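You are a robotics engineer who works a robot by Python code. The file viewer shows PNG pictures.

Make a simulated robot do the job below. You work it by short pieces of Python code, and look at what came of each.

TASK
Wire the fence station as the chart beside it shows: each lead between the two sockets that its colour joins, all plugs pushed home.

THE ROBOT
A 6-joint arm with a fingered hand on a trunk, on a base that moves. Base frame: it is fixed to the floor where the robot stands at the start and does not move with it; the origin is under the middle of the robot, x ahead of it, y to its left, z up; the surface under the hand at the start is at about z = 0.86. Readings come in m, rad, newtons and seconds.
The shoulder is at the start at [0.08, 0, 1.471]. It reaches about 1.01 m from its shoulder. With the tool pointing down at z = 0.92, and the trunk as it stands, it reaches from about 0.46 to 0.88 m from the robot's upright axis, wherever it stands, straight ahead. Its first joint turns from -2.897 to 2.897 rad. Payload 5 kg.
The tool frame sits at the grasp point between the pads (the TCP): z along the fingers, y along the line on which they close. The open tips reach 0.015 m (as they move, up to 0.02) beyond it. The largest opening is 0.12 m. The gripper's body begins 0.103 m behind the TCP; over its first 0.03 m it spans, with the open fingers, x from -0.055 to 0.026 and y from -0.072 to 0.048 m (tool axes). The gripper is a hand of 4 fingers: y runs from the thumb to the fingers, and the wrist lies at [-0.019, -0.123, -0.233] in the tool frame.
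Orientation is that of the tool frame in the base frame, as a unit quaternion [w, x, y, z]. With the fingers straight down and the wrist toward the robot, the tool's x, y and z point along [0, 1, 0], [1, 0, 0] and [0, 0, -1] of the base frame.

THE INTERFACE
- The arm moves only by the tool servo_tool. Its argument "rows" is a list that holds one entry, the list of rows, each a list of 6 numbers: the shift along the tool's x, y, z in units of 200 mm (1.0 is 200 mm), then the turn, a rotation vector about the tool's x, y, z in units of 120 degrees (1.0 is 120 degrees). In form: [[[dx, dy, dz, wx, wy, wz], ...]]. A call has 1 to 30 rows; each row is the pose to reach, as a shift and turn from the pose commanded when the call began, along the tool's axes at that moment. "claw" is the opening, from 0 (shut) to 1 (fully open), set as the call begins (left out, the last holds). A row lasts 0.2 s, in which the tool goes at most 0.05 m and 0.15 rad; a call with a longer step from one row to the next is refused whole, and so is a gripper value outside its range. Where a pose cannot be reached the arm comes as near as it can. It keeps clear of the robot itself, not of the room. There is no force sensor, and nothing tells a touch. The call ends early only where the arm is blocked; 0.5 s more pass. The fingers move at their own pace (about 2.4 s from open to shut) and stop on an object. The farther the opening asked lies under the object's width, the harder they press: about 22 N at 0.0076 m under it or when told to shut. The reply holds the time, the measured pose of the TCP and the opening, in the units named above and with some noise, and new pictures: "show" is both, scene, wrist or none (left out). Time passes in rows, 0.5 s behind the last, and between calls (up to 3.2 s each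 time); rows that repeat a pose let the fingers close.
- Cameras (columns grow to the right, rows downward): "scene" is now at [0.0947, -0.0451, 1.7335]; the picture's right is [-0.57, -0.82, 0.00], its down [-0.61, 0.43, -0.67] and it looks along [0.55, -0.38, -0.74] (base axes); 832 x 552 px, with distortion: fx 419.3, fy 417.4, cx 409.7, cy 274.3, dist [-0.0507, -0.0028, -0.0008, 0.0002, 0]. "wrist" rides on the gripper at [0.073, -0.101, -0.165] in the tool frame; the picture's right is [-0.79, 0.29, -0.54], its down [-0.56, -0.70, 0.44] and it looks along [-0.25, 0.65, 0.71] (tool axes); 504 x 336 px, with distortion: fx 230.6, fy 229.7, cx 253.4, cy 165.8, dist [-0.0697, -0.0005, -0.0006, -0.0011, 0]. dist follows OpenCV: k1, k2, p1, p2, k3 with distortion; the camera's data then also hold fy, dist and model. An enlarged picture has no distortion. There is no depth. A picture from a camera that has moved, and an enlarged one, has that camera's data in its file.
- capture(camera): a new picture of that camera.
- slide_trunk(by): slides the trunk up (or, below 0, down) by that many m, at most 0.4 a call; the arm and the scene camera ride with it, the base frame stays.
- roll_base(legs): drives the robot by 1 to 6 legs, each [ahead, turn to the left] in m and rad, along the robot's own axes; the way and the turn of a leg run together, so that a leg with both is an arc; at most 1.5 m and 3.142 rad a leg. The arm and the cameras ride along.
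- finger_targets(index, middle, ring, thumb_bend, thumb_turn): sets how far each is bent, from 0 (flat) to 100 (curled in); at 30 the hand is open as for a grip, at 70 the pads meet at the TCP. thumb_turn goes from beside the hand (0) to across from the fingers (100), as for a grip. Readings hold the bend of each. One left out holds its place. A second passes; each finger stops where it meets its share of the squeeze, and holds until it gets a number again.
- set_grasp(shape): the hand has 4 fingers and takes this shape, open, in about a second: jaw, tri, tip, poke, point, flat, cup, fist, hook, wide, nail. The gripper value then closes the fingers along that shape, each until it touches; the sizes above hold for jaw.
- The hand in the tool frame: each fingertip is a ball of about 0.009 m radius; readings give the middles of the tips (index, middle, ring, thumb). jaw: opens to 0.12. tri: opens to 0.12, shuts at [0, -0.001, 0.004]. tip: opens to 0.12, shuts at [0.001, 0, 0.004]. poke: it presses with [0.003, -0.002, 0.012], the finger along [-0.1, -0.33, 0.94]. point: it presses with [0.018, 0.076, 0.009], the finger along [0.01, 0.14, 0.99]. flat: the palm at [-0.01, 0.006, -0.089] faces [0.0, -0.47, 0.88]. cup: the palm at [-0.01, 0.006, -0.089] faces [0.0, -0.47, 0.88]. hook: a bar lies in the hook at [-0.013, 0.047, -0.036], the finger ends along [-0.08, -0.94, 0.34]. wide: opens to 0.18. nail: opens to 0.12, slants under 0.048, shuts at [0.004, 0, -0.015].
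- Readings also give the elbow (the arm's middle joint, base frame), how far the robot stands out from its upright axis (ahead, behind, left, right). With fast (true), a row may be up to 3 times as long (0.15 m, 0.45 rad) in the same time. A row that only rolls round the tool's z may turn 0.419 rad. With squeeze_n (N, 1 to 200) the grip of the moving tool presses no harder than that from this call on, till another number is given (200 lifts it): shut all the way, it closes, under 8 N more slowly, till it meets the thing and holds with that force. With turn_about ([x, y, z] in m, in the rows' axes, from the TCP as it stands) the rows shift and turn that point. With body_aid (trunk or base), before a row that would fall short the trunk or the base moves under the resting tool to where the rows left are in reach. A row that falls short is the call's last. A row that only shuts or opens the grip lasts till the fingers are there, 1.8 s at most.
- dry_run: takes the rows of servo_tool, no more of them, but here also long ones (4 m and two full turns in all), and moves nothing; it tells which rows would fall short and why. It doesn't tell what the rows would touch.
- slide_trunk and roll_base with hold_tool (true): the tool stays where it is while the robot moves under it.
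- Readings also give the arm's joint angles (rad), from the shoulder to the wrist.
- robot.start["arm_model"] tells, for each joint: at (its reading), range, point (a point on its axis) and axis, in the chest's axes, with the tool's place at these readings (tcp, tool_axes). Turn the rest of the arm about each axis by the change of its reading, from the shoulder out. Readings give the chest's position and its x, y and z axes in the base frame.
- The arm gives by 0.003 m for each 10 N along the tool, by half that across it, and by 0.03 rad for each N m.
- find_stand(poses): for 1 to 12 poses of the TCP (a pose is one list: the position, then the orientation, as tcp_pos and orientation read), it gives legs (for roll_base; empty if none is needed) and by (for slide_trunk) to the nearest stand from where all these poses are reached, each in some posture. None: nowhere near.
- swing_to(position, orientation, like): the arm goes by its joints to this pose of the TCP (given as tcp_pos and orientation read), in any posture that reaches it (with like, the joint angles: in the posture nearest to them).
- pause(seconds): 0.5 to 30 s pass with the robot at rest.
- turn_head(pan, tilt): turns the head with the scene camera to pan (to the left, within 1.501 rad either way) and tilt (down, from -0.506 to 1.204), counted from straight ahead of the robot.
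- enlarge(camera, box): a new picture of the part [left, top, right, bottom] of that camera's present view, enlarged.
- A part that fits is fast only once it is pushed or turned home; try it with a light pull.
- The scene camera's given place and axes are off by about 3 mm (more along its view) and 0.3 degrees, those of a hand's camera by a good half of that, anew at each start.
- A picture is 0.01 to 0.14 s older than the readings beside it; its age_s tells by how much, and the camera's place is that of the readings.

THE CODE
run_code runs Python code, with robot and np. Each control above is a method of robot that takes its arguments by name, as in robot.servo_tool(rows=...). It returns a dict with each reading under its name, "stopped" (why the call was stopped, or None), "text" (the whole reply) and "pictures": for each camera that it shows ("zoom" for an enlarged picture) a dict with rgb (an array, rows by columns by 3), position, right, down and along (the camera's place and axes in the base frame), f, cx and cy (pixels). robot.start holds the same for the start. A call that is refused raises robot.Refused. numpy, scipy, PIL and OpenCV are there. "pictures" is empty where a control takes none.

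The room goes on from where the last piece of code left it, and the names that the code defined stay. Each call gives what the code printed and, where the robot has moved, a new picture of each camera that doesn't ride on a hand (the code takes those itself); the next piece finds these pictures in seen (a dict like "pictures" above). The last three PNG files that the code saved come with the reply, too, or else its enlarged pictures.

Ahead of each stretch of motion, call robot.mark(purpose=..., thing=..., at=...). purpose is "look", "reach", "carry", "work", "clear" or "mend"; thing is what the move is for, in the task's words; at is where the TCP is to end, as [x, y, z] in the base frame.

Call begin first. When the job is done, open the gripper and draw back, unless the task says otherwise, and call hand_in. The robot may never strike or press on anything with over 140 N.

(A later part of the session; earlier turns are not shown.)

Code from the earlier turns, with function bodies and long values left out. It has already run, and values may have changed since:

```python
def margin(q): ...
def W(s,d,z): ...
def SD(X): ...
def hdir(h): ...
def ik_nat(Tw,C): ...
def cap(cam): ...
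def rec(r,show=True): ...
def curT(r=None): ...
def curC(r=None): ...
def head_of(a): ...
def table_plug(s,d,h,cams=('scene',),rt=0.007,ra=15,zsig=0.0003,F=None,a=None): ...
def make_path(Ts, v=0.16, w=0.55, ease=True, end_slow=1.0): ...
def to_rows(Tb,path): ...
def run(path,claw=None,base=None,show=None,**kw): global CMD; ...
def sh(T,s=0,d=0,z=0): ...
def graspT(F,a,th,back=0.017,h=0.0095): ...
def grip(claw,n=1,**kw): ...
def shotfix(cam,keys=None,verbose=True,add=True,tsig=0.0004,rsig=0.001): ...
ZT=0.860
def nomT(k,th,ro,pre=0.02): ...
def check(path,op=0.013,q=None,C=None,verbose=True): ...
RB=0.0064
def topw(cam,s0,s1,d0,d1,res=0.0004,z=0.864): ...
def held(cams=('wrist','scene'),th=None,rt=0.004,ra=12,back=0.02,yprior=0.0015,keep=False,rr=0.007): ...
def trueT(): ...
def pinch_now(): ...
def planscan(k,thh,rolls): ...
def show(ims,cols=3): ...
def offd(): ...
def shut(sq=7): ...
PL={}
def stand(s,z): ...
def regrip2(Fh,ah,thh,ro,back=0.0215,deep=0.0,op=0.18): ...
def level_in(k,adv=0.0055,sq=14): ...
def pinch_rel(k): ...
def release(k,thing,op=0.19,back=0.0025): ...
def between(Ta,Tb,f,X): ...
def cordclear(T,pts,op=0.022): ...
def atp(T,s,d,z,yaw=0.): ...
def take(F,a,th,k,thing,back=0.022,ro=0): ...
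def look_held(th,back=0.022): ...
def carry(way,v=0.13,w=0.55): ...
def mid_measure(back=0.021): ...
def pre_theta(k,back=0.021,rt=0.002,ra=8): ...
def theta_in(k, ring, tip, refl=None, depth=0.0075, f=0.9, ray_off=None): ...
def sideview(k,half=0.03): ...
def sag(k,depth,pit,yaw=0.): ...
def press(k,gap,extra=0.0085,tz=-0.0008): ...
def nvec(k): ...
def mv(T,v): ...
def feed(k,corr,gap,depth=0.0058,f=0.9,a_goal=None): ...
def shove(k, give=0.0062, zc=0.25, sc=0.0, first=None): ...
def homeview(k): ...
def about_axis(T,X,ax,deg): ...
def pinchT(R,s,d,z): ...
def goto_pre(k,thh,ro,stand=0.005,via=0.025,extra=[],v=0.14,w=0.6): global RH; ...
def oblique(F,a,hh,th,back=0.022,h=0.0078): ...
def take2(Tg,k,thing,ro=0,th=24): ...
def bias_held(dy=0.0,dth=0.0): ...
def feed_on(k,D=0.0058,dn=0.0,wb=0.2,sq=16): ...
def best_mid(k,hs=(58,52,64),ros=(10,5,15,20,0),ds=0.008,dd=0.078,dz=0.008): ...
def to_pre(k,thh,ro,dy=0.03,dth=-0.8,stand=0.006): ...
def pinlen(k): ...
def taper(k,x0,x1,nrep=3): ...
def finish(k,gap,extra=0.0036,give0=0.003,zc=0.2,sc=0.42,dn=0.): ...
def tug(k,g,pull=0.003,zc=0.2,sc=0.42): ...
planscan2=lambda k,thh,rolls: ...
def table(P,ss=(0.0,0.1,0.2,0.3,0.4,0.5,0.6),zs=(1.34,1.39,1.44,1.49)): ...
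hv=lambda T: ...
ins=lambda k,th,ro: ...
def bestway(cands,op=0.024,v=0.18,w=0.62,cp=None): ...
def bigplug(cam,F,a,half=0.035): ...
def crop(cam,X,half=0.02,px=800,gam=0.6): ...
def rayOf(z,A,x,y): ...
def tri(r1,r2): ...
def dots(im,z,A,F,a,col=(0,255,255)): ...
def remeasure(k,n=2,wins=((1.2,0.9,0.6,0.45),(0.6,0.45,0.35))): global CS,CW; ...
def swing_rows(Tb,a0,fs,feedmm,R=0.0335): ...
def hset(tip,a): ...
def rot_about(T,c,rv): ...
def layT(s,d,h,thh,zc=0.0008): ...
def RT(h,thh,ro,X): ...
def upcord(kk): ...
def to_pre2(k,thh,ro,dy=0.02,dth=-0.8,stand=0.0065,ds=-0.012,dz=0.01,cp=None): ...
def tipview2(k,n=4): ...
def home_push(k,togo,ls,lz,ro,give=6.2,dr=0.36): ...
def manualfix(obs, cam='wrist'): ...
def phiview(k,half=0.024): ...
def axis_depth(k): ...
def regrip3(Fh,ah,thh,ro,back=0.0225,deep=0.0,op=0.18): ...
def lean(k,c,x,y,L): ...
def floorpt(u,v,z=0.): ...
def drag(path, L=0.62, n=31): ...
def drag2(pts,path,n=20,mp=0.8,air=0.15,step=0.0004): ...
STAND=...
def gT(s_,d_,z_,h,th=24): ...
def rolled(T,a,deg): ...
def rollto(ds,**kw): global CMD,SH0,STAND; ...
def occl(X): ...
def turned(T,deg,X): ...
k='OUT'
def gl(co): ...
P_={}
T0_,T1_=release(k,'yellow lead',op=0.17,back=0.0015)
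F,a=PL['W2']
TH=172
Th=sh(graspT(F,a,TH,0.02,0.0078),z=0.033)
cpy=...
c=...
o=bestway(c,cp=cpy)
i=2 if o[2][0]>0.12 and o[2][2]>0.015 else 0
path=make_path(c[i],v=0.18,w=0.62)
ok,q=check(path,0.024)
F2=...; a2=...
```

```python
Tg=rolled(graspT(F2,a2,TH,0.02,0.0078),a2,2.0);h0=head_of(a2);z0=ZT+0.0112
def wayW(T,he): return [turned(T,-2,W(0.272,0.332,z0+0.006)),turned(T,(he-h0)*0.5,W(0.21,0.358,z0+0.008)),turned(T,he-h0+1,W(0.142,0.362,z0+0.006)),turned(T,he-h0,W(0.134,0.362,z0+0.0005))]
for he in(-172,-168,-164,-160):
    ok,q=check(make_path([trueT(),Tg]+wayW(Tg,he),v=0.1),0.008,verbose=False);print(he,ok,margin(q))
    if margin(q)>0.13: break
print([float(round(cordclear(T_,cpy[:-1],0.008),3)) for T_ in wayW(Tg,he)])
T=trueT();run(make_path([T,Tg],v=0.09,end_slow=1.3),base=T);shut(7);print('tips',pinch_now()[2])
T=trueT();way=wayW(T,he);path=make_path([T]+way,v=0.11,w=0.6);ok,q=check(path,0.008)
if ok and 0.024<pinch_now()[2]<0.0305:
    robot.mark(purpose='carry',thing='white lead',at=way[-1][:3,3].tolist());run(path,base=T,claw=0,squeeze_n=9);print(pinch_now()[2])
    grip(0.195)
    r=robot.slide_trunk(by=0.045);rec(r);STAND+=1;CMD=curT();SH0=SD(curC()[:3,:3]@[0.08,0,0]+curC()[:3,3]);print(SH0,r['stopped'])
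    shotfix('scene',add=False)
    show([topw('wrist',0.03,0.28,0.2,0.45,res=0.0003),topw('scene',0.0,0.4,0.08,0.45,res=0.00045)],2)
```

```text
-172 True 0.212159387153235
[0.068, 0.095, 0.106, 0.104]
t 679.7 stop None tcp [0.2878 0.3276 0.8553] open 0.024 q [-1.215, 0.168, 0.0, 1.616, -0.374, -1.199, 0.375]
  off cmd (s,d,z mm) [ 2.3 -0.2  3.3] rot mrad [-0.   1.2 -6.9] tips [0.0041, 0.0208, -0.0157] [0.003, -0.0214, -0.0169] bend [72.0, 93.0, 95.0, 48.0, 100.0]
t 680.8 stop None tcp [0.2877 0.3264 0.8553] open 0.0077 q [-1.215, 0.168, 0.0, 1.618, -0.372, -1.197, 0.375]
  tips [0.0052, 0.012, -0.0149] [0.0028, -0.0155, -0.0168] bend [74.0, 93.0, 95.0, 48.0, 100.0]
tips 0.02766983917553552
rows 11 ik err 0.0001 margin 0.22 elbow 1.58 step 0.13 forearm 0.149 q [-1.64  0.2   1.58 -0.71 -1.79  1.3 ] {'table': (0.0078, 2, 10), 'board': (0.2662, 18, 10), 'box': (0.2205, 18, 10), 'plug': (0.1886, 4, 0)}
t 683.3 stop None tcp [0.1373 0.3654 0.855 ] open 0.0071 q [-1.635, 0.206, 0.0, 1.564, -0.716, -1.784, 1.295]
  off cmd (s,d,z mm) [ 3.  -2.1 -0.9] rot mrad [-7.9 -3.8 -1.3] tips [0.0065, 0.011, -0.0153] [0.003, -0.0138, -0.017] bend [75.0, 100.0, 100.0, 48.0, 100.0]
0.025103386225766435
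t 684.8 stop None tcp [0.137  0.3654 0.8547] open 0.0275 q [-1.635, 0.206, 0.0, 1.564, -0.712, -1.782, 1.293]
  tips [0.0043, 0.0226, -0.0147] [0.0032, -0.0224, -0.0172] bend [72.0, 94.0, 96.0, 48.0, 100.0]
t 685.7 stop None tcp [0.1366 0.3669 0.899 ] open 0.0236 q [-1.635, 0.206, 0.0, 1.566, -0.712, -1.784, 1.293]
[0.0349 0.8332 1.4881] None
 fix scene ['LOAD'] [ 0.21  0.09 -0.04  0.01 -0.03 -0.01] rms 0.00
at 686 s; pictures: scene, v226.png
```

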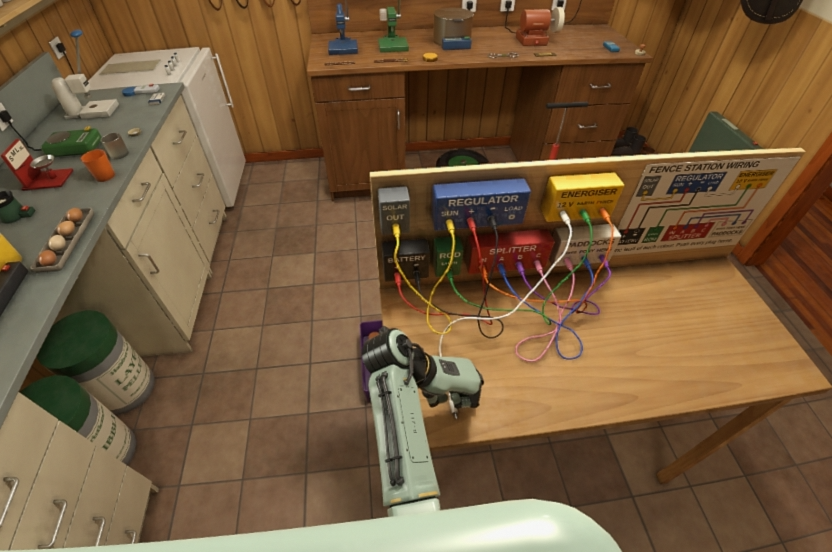

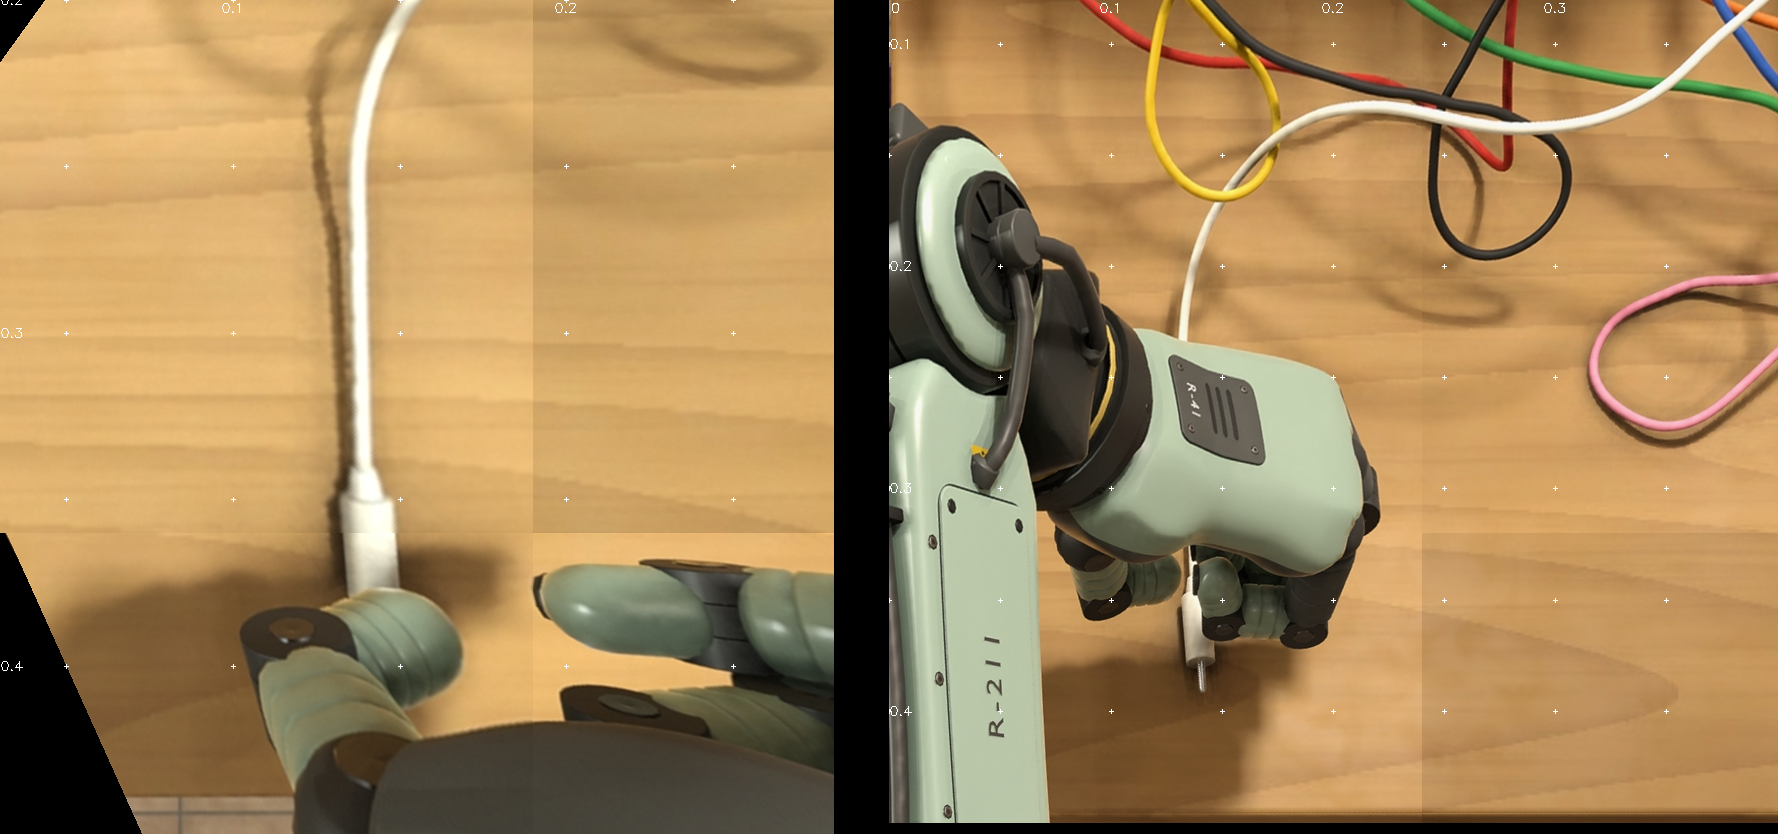

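```python
F,a,_=table_plug(0.14,0.364,184,rt=0.006);PL['W2']=(F,a)
table({'W2 %d'%h:hv(oblique(F,a,h,24,0.0235)) for h in(170,175,180,184)}|{'LOAD':ins('LOAD',22,18)},ss=(0.24,0.27,0.3,0.33,0.36),zs=(1.488,))
Th=sh(oblique(F,a,177,24,0.0235),z=0.033);DS=0.27
Tr=sh(trueT(),s=DS);C1=stand(SH0[0]+DS,SH0[2])
way=[Tr,gT(0.30,0.365,0.935,75,th=10),Th];path=make_path(way,v=0.18,w=0.7);ok,q=check(path,0.024,C=C1)
cpy=upcord('OUT')+upcord('SUN')+upcord('12V')+[W(.09,.16,.99),W(.13,.19,.94),W(.17,.21,.92),W(.14,.22,.92),W(.18,.18,.95),W(.26,.19,.94),W(.33,.18,.98),W(.38,.16,1.03),W(.26,.22,.91)]
print([float(round(cordclear(T_,cpy),3)) for T_ in path[::2]+[sh(Th,z=-0.033)]])
```

```text
plug mid [0.1384 0.364  0.8664] head -175.1 pitch 0.3 score 16.3 ['17:0.06 15:0.01 3:0.03 6:0.01 2:-0.00 0:0.00']
W2 170          21  25  28  32  36
W2 175          19  22  26  29  33
W2 180          17  20  23  27  31
W2 184          15  18  22  26  21
LOAD            28  26  25  24  24
rows 25 ik err 0.0001 margin 0.24 elbow 0.92 step 0.15 forearm 0.159 q [-1.63  0.55  0.92  0.7  -1.75 -1.28] {'table': (0.0358, 2, 24), 'board': (0.1896, 17, 24), 'box': (0.1443, 17, 24), 'plug': (0.1081, 17, 24)}
[0.129, 0.158, 0.15, 0.136, 0.122, 0.099, 0.09, 0.092, 0.084, 0.077, 0.058, 0.053, 0.056, 0.042]
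at 686 s; pictures: 5430_zoom.png
```

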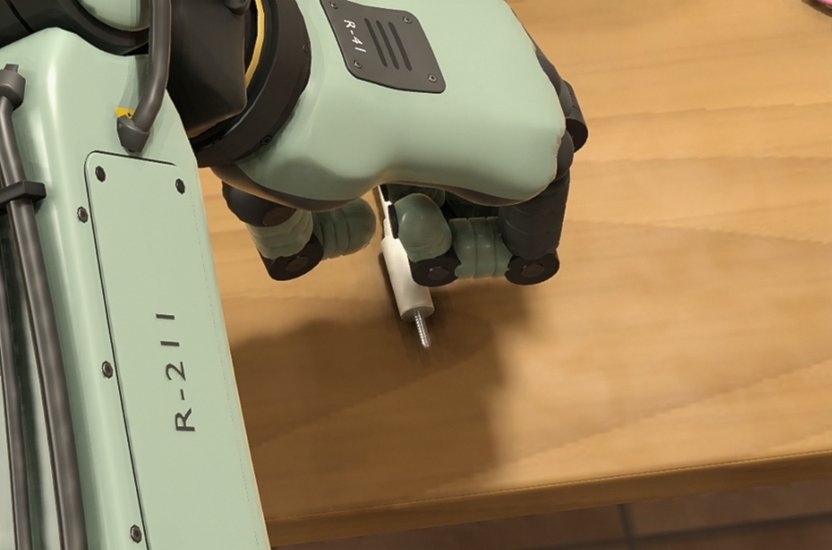

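```python
Th=sh(oblique(F,a,180,24,0.0235),z=0.033)
robot.mark(purpose='reach',thing='white lead',at=Th[:3,3].tolist())
rollto(0.26);shotfix('scene',add=False)
T=trueT();path=make_path([T,gT(0.29,0.365,0.935,75,th=10),Th],v=0.18,w=0.7);ok,q=check(path,0.024)
if ok:
    run(path,base=T);shotfix('scene',add=False);shotfix('wrist',add=False,tsig=0.001)
    F2,a2,ims=table_plug(0,0,0,cams=('wrist',),rt=0.006,ra=8,F=F,a=a);show(ims+[cap('wrist')['rgb']],2)
```

```text
t 688.1 stop None tcp [0.3989 0.3671 0.8986] open 0.0236 q [-1.635, 0.206, 0.0, 1.569, -0.714, -1.787, 1.288]
[0.296  0.8339 1.4878] None
 fix scene ['LOAD'] [ 0.    0.06  0.01  0.01 -0.    0.  ] rms 0.00
rows 25 ik err 0.0001 margin 0.23 elbow 0.87 step 0.16 forearm 0.159 q [-1.63  0.58  0.87  0.68 -1.77 -1.34] {'table': (0.0358, 2, 24), 'board': (0.183, 17, 24), 'box': (0.1376, 17, 24), 'plug': (0.1016, 17, 24)}
t 693.5 stop None tcp [0.1417 0.3602 0.8841] open 0.0236 q [-1.623, 0.567, 0.0, 0.894, 0.682, -1.78, -1.34]
  off cmd (s,d,z mm) [ 3.   1.1 -0.3] rot mrad [ 0.4 -3.7  2.7] tips [0.0037, 0.0211, -0.0151] [0.0032, -0.0224, -0.0172] bend [72.0, 93.0, 95.0, 48.0, 100.0]
 fix scene ['LOAD'] [ 0.01 -0.04 -0.   -0.01 -0.   -0.  ] rms 0.00
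 fix wrist [] [0. 0. 0. 0. 0. 0.] rms 0.00
plug mid [0.1391 0.3635 0.8666] head -175.0 pitch 0.4 score 17.6 ['22:0.08 16:-0.03 3:0.15 6:0.07 1:0.23 2:-0.03']
at 694 s; pictures: scene, v227.png
```

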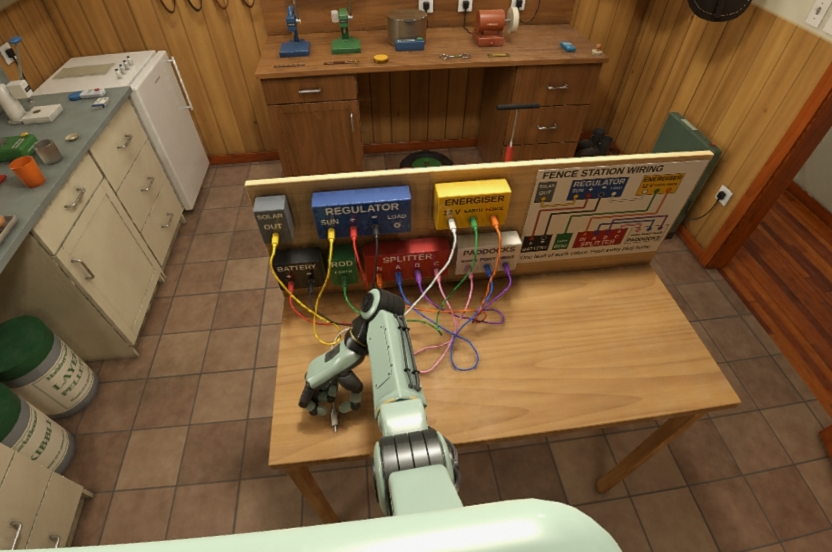

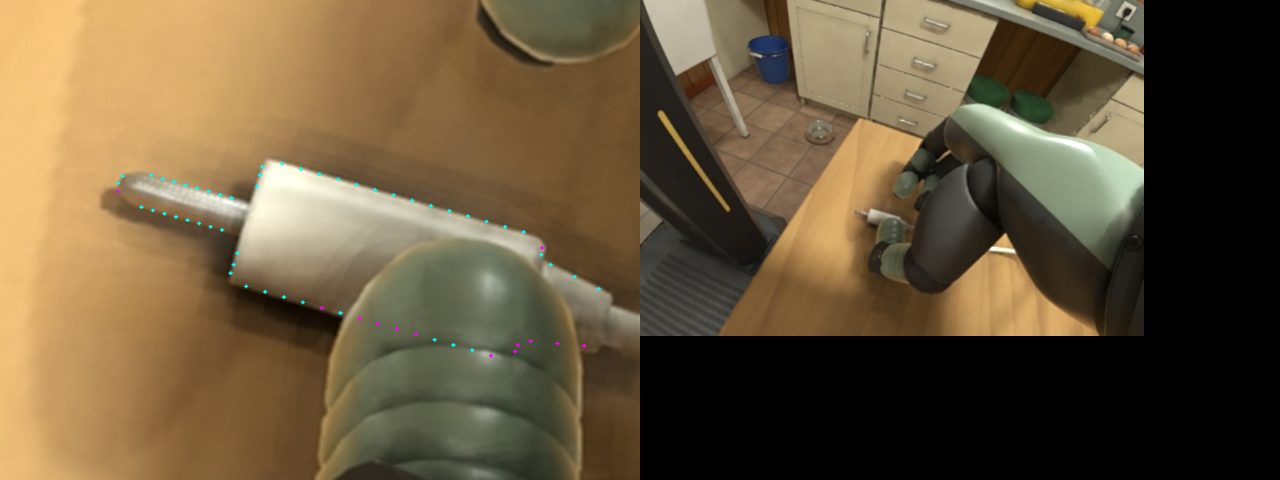

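```python
k='LOAD';ro=18
ok=take2(rolled(oblique(F2,a2,183,25,back=0.0235,h=0.0076),hdir(183),-2.0),k,'white lead',ro=ro)
if ok:
    F,a,ims2=held(('wrist',),th=24,back=0.0235);show(ims2,1)
    SCAM=cap('scene')['position'];cpr=upcord('R-')+upcord('R+')+upcord('12V')+[W(.41,.14,1.07),W(.39,.16,1.03)]
    for ds in(0.012,0.025,0.035):
        Tm=best_mid(k,hs=(46,52,58,64),ds=ds,dd=0.08,dz=0.012)
        if Tm is not None: print(ds,cordclear(Tm,cpr,0.008))
```

```text
rows 4 ik err 0.0001 margin 0.24 elbow 0.53 step 0.14 forearm 0.120 q [-1.62  0.7   0.53  0.68 -1.65 -1.52] {'table': (0.0028, 11, 3), 'board': (0.1726, 17, 3), 'box': (0.1269, 17, 3), 'plug': (0.1021, 17, 0)}
t 694.8 stop None tcp [0.1366 0.36   0.8546] open 0.024 q [-1.628, 0.691, 0.0, 0.553, 0.684, -1.669, -1.513]
  off cmd (s,d,z mm) [-2.3  1.1  3.3] rot mrad [-0.6  1.9 -6.7] tips [0.0037, 0.0211, -0.0151] [0.0035, -0.0224, -0.0164] bend [72.0, 93.0, 95.0, 48.0, 100.0]
 pinch height 11.5
t 696.5 stop None tcp [0.1371 0.3601 0.8539] open 0.0072 q [-1.628, 0.689, 0.0, 0.555, 0.684, -1.667, -1.515]
  tips [0.0055, 0.0098, -0.015] [0.0034, -0.0179, -0.0176] bend [75.0, 98.0, 99.0, 48.0, 100.0]
 tips apart 27.9
t 697.6 stop None tcp [0.1348 0.3606 0.8766] open 0.0047 q [-1.628, 0.634, 0.0, 0.728, 0.696, -1.758, -1.438]
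  off cmd (s,d,z mm) [-4.1  1.7  1.3] rot mrad [-2.5  2.1 -7.1] tips [0.0044, 0.0101, -0.0142] [0.0026, -0.0159, -0.0168] bend [75.0, 100.0, 100.0, 48.0, 100.0]
 held tip [36.6 -4.8  1.7] a [ 0.925 -0.147  0.35 ] theta 20.7 front 23.7 off axis [-1.4  0.6  4.1] a.y -0.048 tips 26.2 ['16:0.02 16:-0.09 2:0.13 6:0.02 2:0.00 3:-0.13']
 mid [58.    10.     0.002 29.314  0.339]
0.012 0.04980865987276199
 mid [58.    15.     0.002 33.082  0.283]
0.025 0.03610618615483038
 mid [58.    15.     0.003 32.998  0.286]
0.035 0.02978482995065042
at 698 s; pictures: scene, v228.png
```

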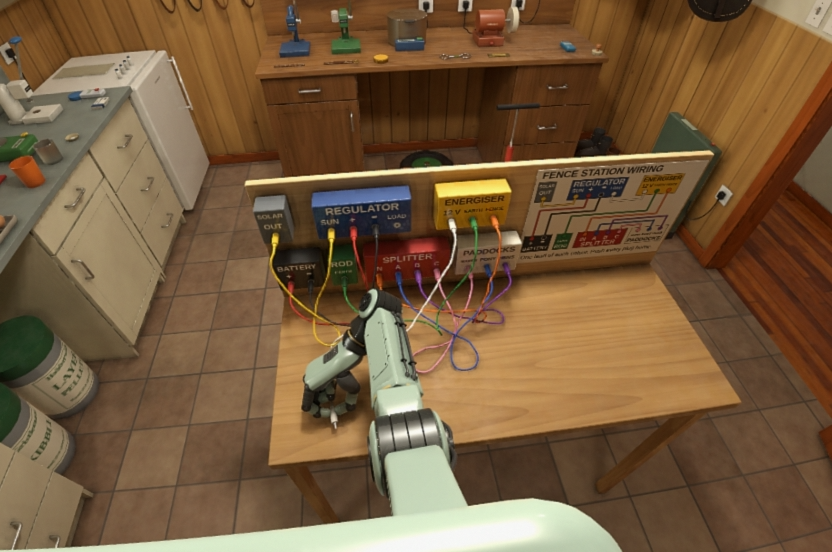

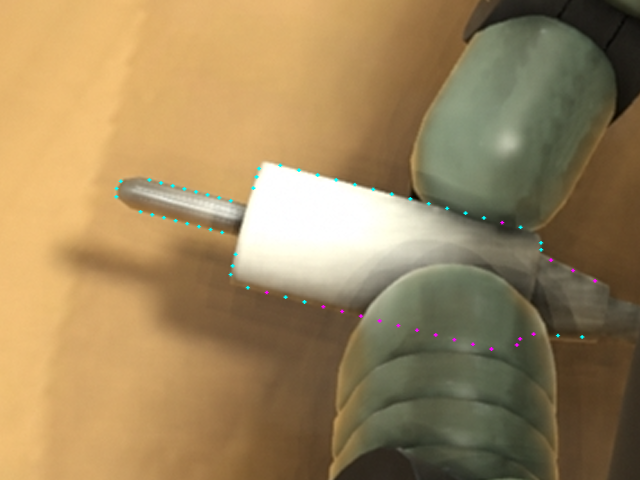

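```python
Tm=best_mid(k,hs=(58,64),ds=0.025,dd=0.08,dz=0.012)
way=[gT(0.185,0.355,0.975,145),gT(0.29,0.26,1.10,88,th=22),Tm]
path=make_path([trueT()]+way,v=0.13,w=0.6);ok,q=check(path,0.008);cl=[float(round(cordclear(T,cpr+upcord('SUN'),0.008),3)) for T in path];print(cl)
if ok and min(cl)>0.01:
    robot.mark(purpose='carry',thing='white lead',at=nomT(k,24,ro)[:3,3].tolist())
    carry(way,v=0.13,w=0.6);print(pinch_now()[2])
    F,a=mid_measure(0.0235)
```

```text
mid [58.    15.     0.002 33.082  0.283]
rows 23 ik err 0.0001 margin 0.22 elbow 0.75 step 0.16 forearm 0.147 q [-1.42  0.7   1.51  0.01 -1.72  0.71] {'table': (0.0306, 11, 0), 'board': (0.0872, 3, 22), 'box': (0.0413, 3, 22), 'plug': (0.0331, 3, 22)}
[0.047, 0.058, 0.078, 0.102, 0.124, 0.128, 0.129, 0.126, 0.125, 0.121, 0.118, 0.118, 0.107, 0.096, 0.088, 0.084, 0.085, 0.082, 0.075, 0.059, 0.045, 0.038, 0.036]
rows 23 ik err 0.0001 margin 0.22 elbow 0.75 step 0.16 forearm 0.147 q [-1.42  0.7   1.51  0.01 -1.72  0.71] {'table': (0.0306, 11, 0), 'board': (0.0872, 3, 22), 'box': (0.0413, 3, 22), 'plug': (0.0331, 3, 22)}
t 703.5 stop None tcp [0.352  0.1455 1.1309] open 0.0032 q [-1.426, 0.691, 0.0, 1.52, 0.003, -1.73, 0.714]
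  off cmd (s,d,z mm) [-1.4  1.3 -0.5] rot mrad [ 0.1 -1.7  1.7] tips [0.0061, 0.0102, -0.0128] [0.0047, -0.0163, -0.0156] bend [75.0, 100.0, 100.0, 48.0, 100.0]
0.026684265026415847
 held tip [38.9 -2.1  0.3] a [ 0.945 -0.045  0.325] theta 19.0 front 22.9 off axis [-0.9 -0.4  2.6] a.y 0.039 tips 26.7 ['18:0.05 16:0.01 4:-0.07 6:-0.01 2:-0.16 3:-0.06']
 held tip [38.8 -1.7  0.4] a [ 0.949 -0.046  0.311] theta 18.1 front 22.7 off axis [-1.1  0.   3.3] ['21:0.07 16:0.03 4:-0.04 6:-0.02 2:-0.11 3:-0.02', '5:-0.15 16:0.10 5:-0.00 6:0.06 1:0.23 3:0.19']
at 705 s; pictures: scene, v229.png
```

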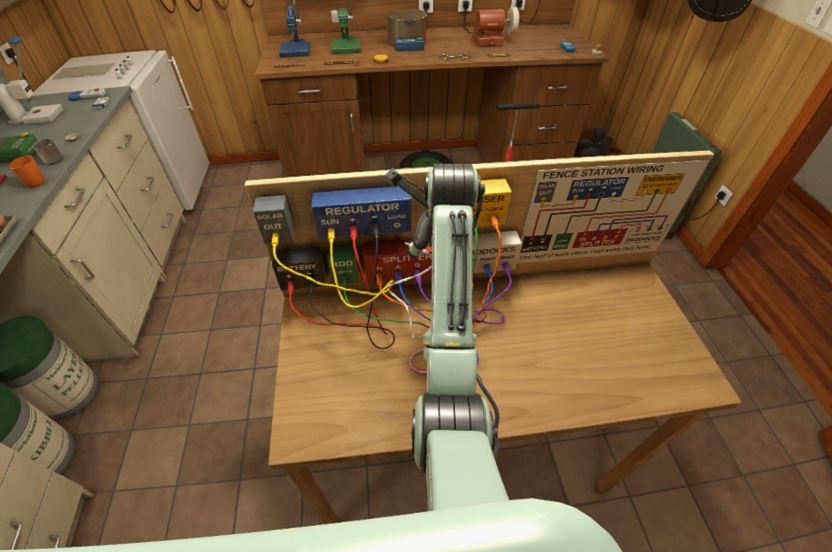

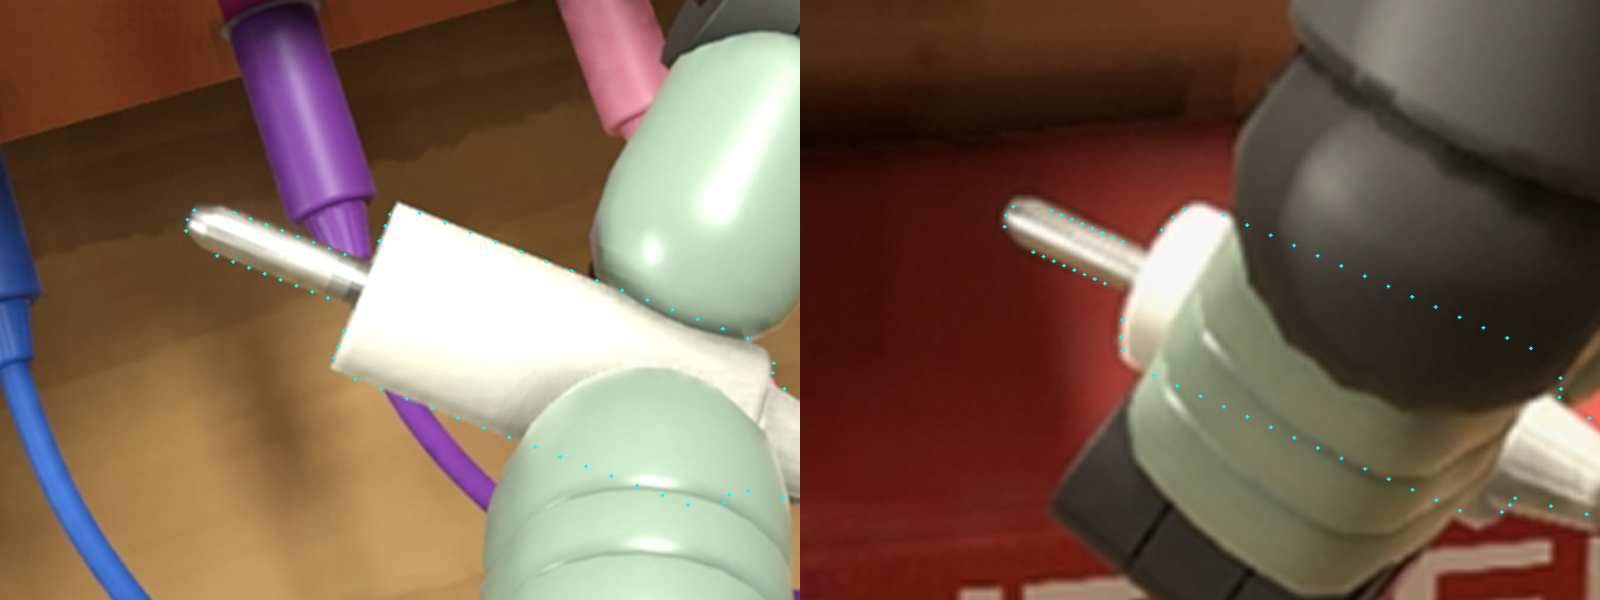

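```python
planscan(k,21,(15,18,21))
to_pre2(k,21,ro,dy=0.008,dth=-0.8,ds=0.012,dz=0.01,cp=upcord('R-'))
e=pre_theta(k,0.0228)
```

```text
21 15 cam [0.252 0.065 1.333] {'board': (0.067, 11), 'box': (0.021, 11), 'plug': (0.0081, 11)} ik 0.28 0.25
21 18 cam [0.262 0.065 1.336] {'board': (0.067, 11), 'box': (0.021, 11), 'plug': (0.0106, 11)} ik 0.28 0.25
21 21 cam [0.273 0.065 1.338] {'board': (0.067, 11), 'box': (0.021, 11), 'plug': (0.013, 11)} ik 0.27 0.24
 cords [0.087, 0.085, 0.08, 0.073, 0.064, 0.056, 0.048, 0.04, 0.032, 0.023, 0.016, 0.015]
rows 12 ik err 0.0000 margin 0.21 elbow 1.21 step 0.13 forearm 0.276 q [-1.64  0.82  1.21 -0.38 -1.76  1.72] {'table': (0.2582, 2, 9), 'board': (0.0817, 11, 11), 'box': (0.0357, 11, 11), 'plug': (0.0121, 11, 11)}
t 709.7 stop None tcp [0.3092 0.093  1.1178] open 0.0034 q [-1.632, 0.82, 0.0, 1.218, -0.386, -1.761, 1.709]
  off cmd (s,d,z mm) [1.6 0.1 0.8] rot mrad [-1.8 -0.9 -3.6] tips [0.0047, 0.0088, -0.014] [0.0042, -0.016, -0.0164] bend [75.0, 100.0, 100.0, 48.0, 100.0]
 fix wrist [] [0. 0. 0. 0. 0. 0.] rms 0.00
 held tip [38.9 -1.1 -0.1] a [ 0.956 -0.018  0.292] theta 17.0 front 23.8 off axis [-1.3  0.1  4.2] a.y 0.029 tips 24.9 ['17:0.08 15:-0.02 4:0.05 6:-0.04 1:-0.28 3:0.17']
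 tip - socket (s,d,z) mm [-0.72  4.63  1.43] axis: right 2.1 up 3.4 deg
 tipview: 25 px/mm; graze 7.9 deg; n [0.98 0.22] ray [ 0.22 -0.97]
at 710 s; pictures: scene, v230.png
```

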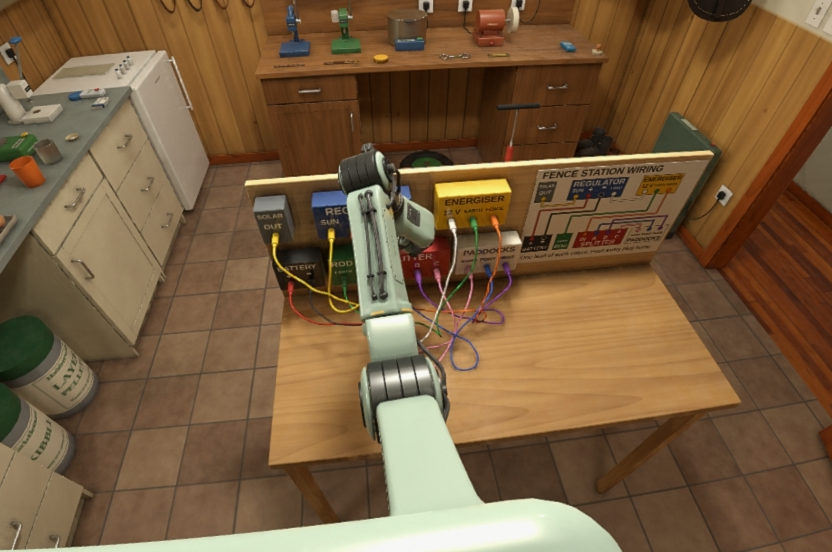

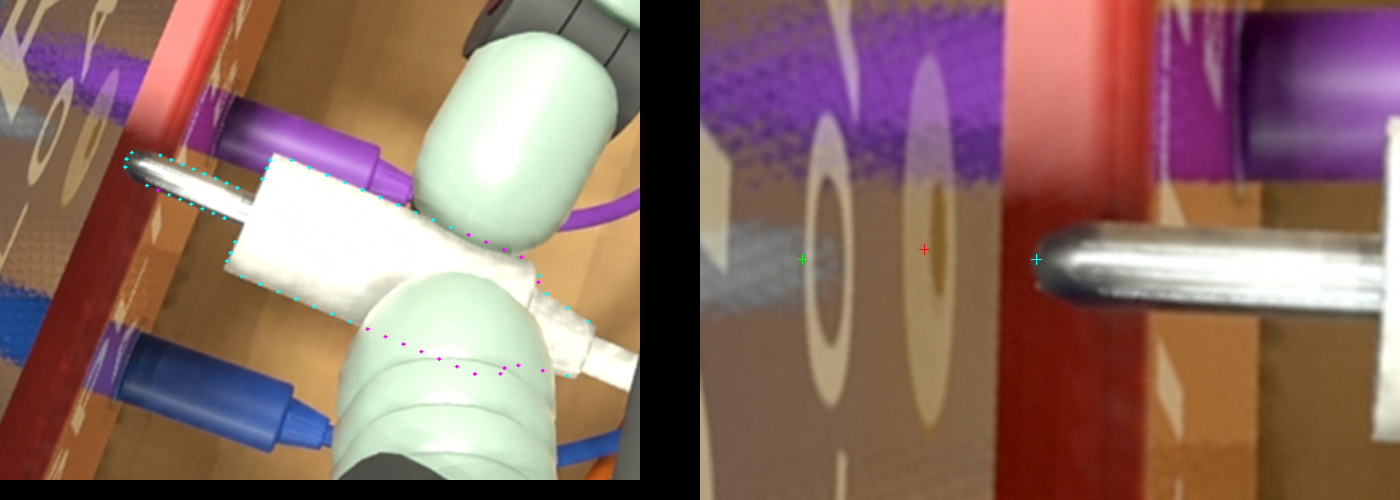

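```python
theta_in(k,(229,243),(336,261),ray_off=-0.0010,depth=0.0030,f=0.6)
print(pinch_now()[2],np.round(pinch_rel(k)*1e3,1));show([sideview(k)],1)
```

```text
lateral -0.72 along ray -1.00 gap 4.42
rows 5 ik err 0.0001 margin 0.24 elbow 1.14 step 0.03 forearm 0.318 q [-1.63  0.87  1.14 -0.37 -1.75  1.69] {'table': (0.2586, 2, 0), 'board': (0.0742, 11, 4), 'box': (0.0282, 11, 4), 'plug': (0.0109, 11, 4)}
t 711.1 stop None tcp [0.3116 0.0856 1.118 ] open 0.0034 q [-1.625, 0.862, 0.0, 1.145, -0.374, -1.756, 1.691]
  off cmd (s,d,z mm) [ 2.3 -0.4  0.5] rot mrad [-0.6  3.   1.4] tips [0.0047, 0.0088, -0.014] [0.0039, -0.0162, -0.0172] bend [75.0, 99.0, 100.0, 48.0, 100.0]
0.025216661158844963 [ 2.6 36.3  4.5]
at 711 s; pictures: scene, v231.png
```

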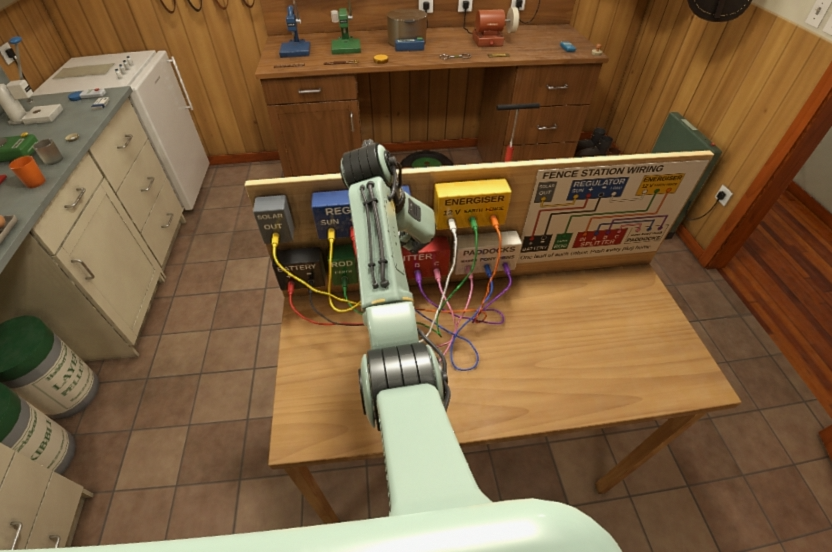

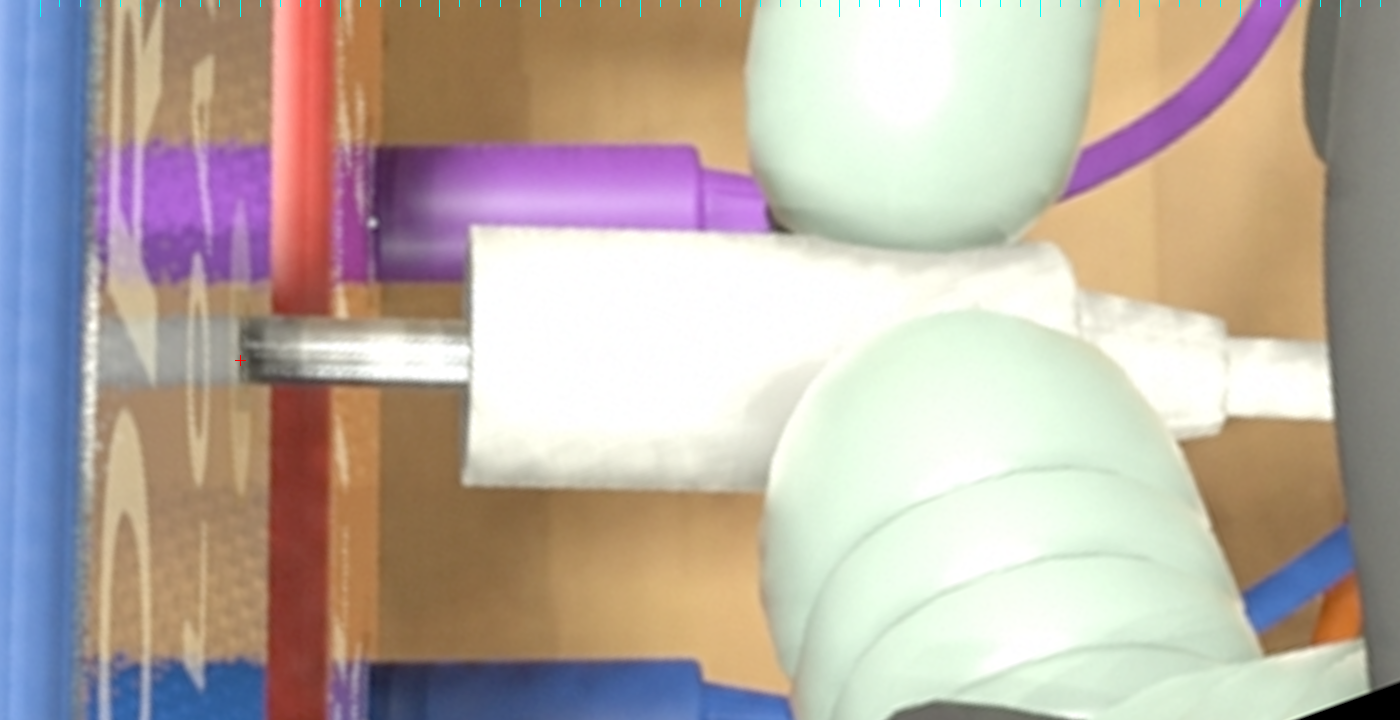

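```python
feed_on(k,0.0066,0.0006,wb=0,sq=13)
print(pinch_now()[2],np.round(pinch_rel(k)*1e3,1));show([sideview(k)],1)
```

```text
t 712.4 stop None tcp [0.3124 0.0794 1.1198] open 0.0034 q [-1.625, 0.881, 0.0, 1.11, -0.372, -1.738, 1.696]
  off cmd (s,d,z mm) [ 2.5 -0.   2.2] rot mrad [-0.3  3.4  1.7] tips [0.0047, 0.0088, -0.014] [0.0026, -0.0156, -0.0174] bend [75.0, 100.0, 100.0, 48.0, 100.0]
0.024725088473046965 [ 2.3 31.1  5.6]
at 712 s; pictures: scene, v232.png
```

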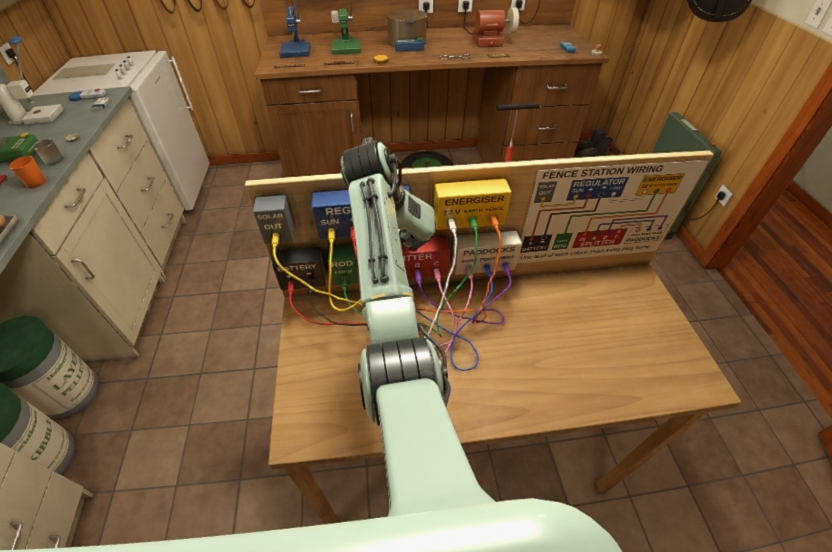

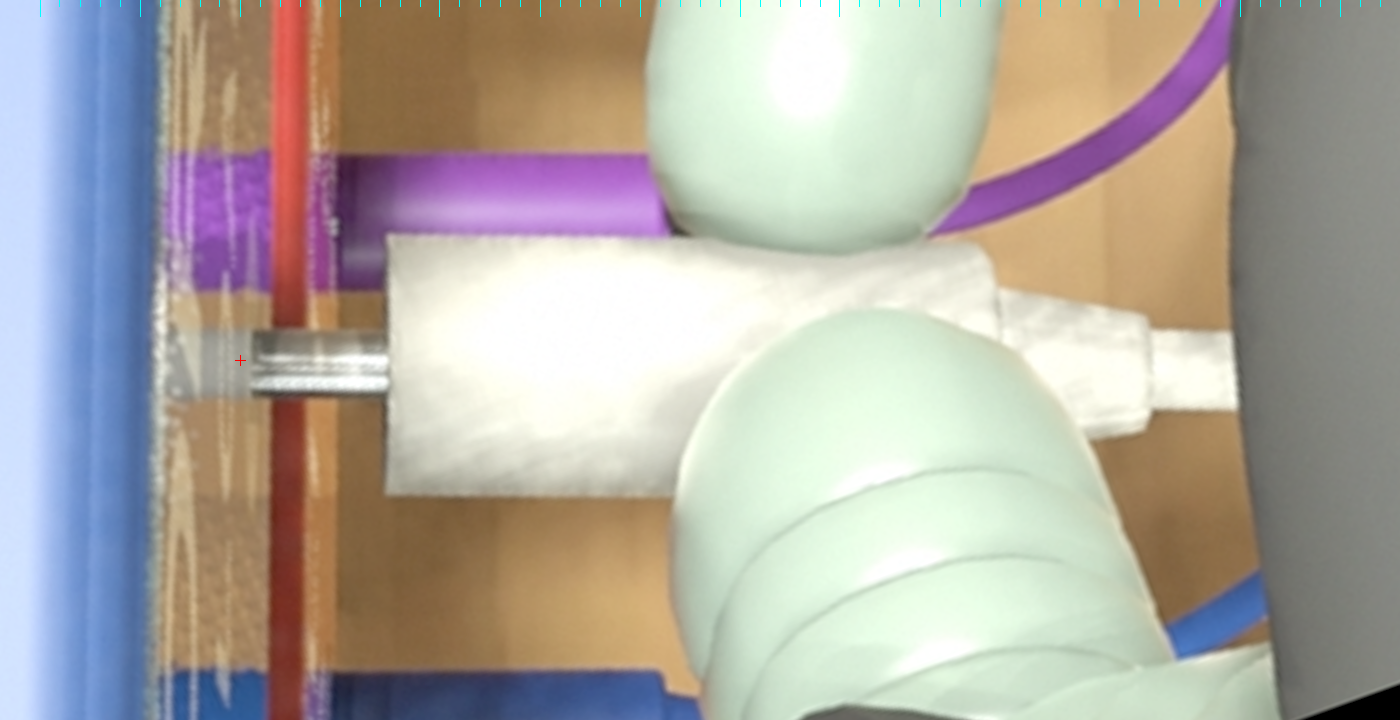

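```python
regrip2(*sag(k,0.0068,2.8),25,ro,back=0.039,deep=-0.0018,op=0.16)
print(np.round(pinch_rel(k)*1e3,1));show([sideview(k)],1)
```

```text
rows 3 ik err 0.0000 margin 0.27 elbow 1.18 step 0.07 forearm 0.297 q [-1.64  0.76  1.31 -0.38 -1.71  1.72] {'table': (0.2534, 2, 2), 'board': (0.0726, 11, 0), 'box': (0.0266, 11, 0), 'plug': (0.0096, 11, 1)}
t 714.6 stop None tcp [0.3106 0.0911 1.1137] open 0.0205 q [-1.628, 0.759, 0.0, 1.3, -0.377, -1.702, 1.714]
  off cmd (s,d,z mm) [ 4.1 -0.9 -0.9] rot mrad [ 3.3 -3.2 -2.5] tips [0.004, 0.0186, -0.0151] [0.0035, -0.0199, -0.0177] bend [72.0, 93.0, 95.0, 48.0, 100.0]
 pinch [ 1.4 44.8 -1.3] goal [ 0.5 45.8 -0.5]
[ 1.4 44.8 -1.3]
at 715 s; pictures: scene, v233.png
```

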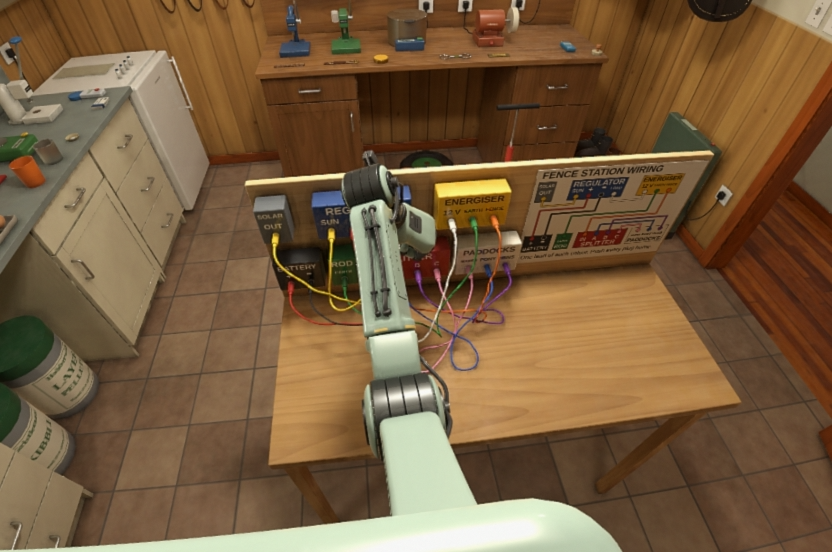

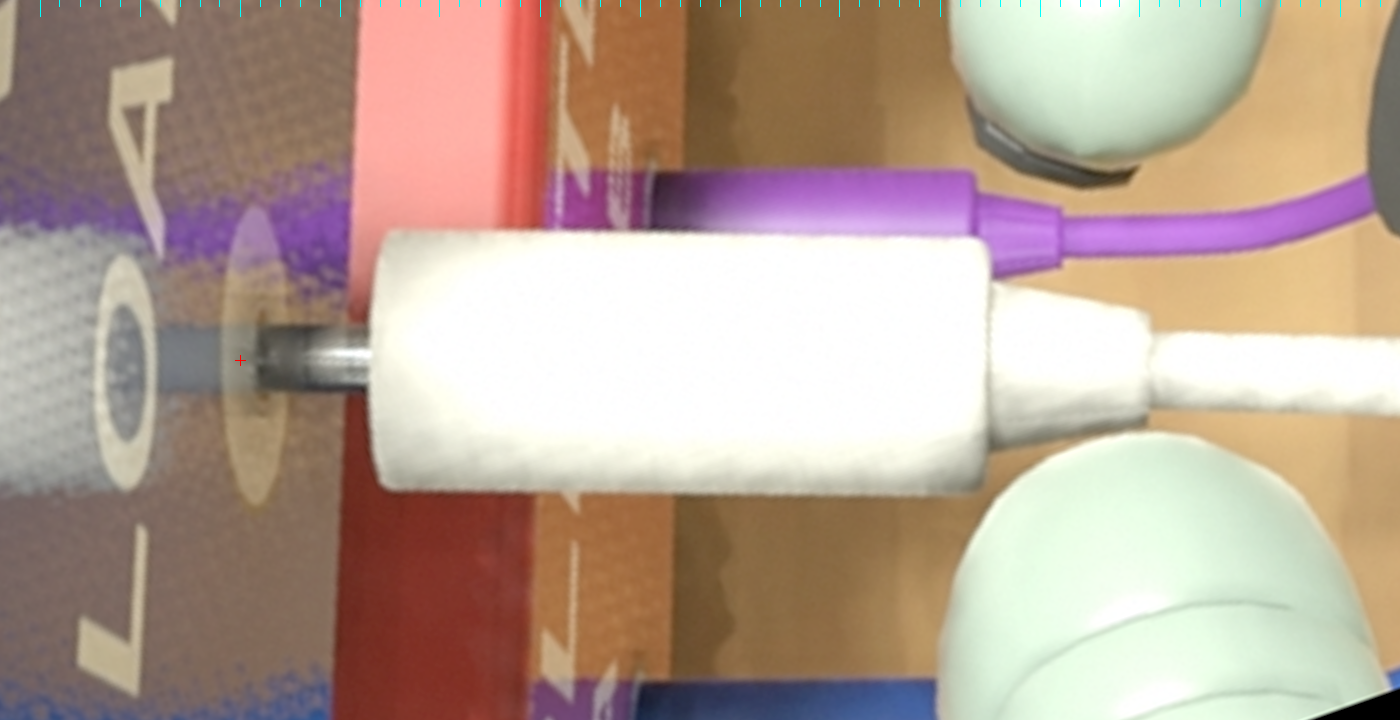

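```python
run([sh(CMD,s=-0.0011,d=0.0003,z=0.0007)]*3,base=CMD,claw=0.0,squeeze_n=12)
print(pinch_now()[2],np.round(pinch_rel(k)*1e3,1))
show([sideview(k)],1)
```

```text
t 715.6 stop None tcp [0.3102 0.0924 1.1128] open 0.0021 q [-1.63, 0.759, 0.0, 1.304, -0.377, -1.707, 1.714]
  off cmd (s,d,z mm) [ 4.9  0.1 -2.5] rot mrad [ 3.  -5.1 -2.2] tips [0.0058, 0.0092, -0.0132] [0.0032, -0.0143, -0.0157] bend [75.0, 93.0, 95.0, 49.0, 100.0]
0.02377519716006578 [ 1.2 44.8 -2.1]
at 716 s; pictures: scene, v234.png
```

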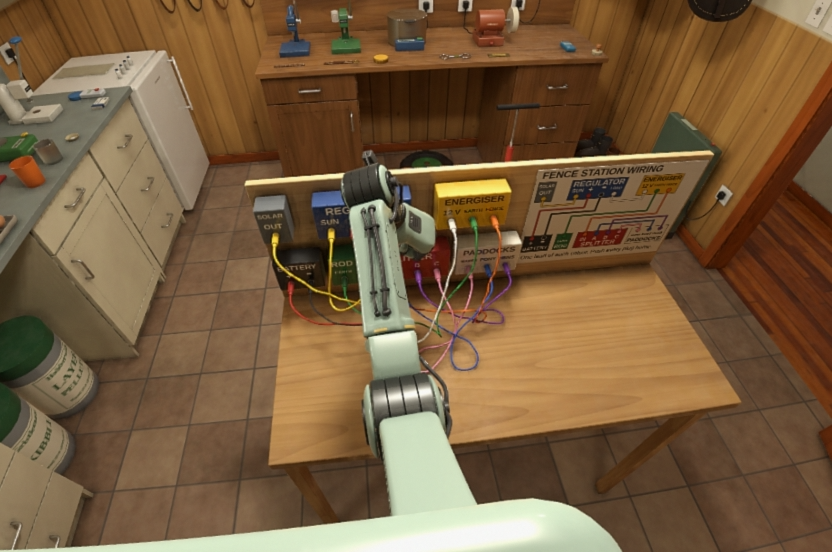

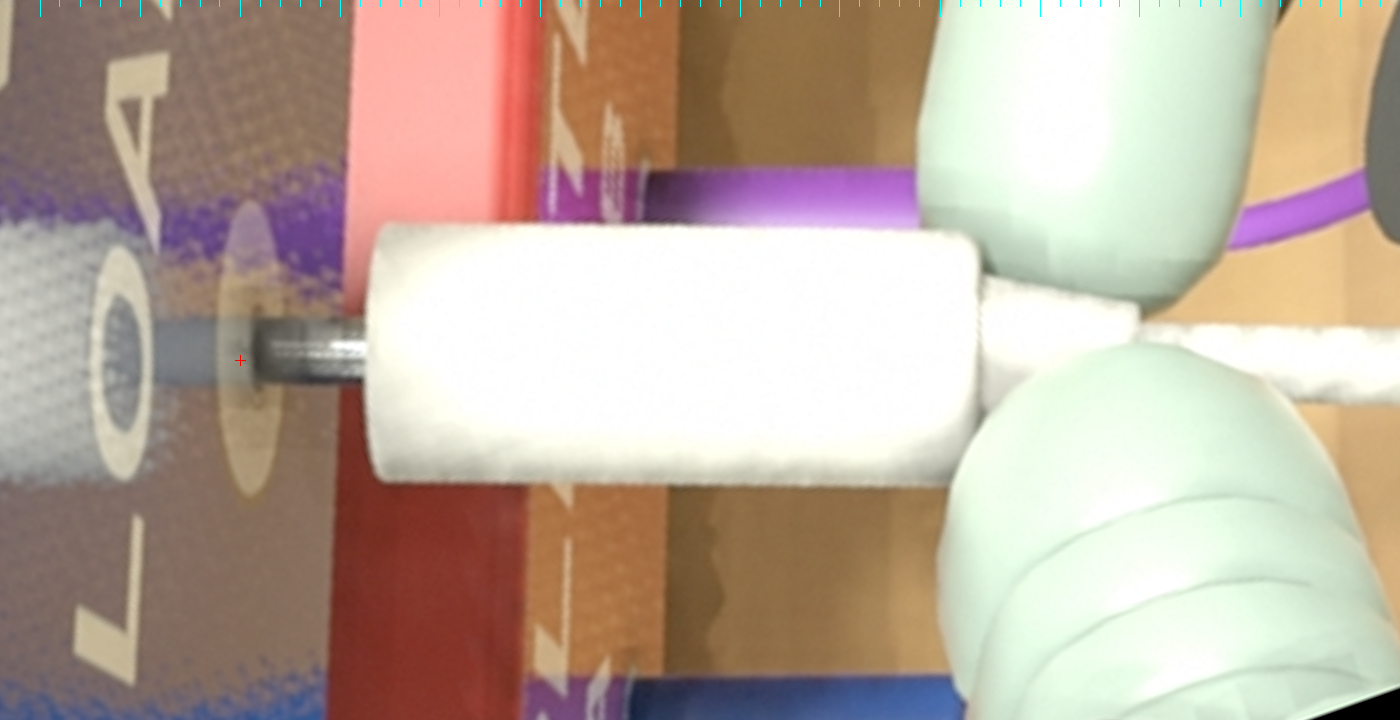

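```python
home_push(k,7.6,0.2,1.9,ro,give=7)
show([sideview(k)],1)
```

```text
t 717.0 stop None tcp [0.3108 0.0849 1.1142] open 0.0003 q [-1.632, 0.791, 0.0, 1.243, -0.379, -1.689, 1.731]
  off cmd (s,d,z mm) [ 7.8  7.2 -3.4] rot mrad [ 0.5 -5.7  7.6] tips [0.0072, 0.0084, -0.0145] [0.0031, -0.0128, -0.0155] bend [75.0, 100.0, 100.0, 50.0, 100.0]
0.021615966321217286 [ 0.7 38.   0.5]
at 717 s; pictures: scene, v235.png
```

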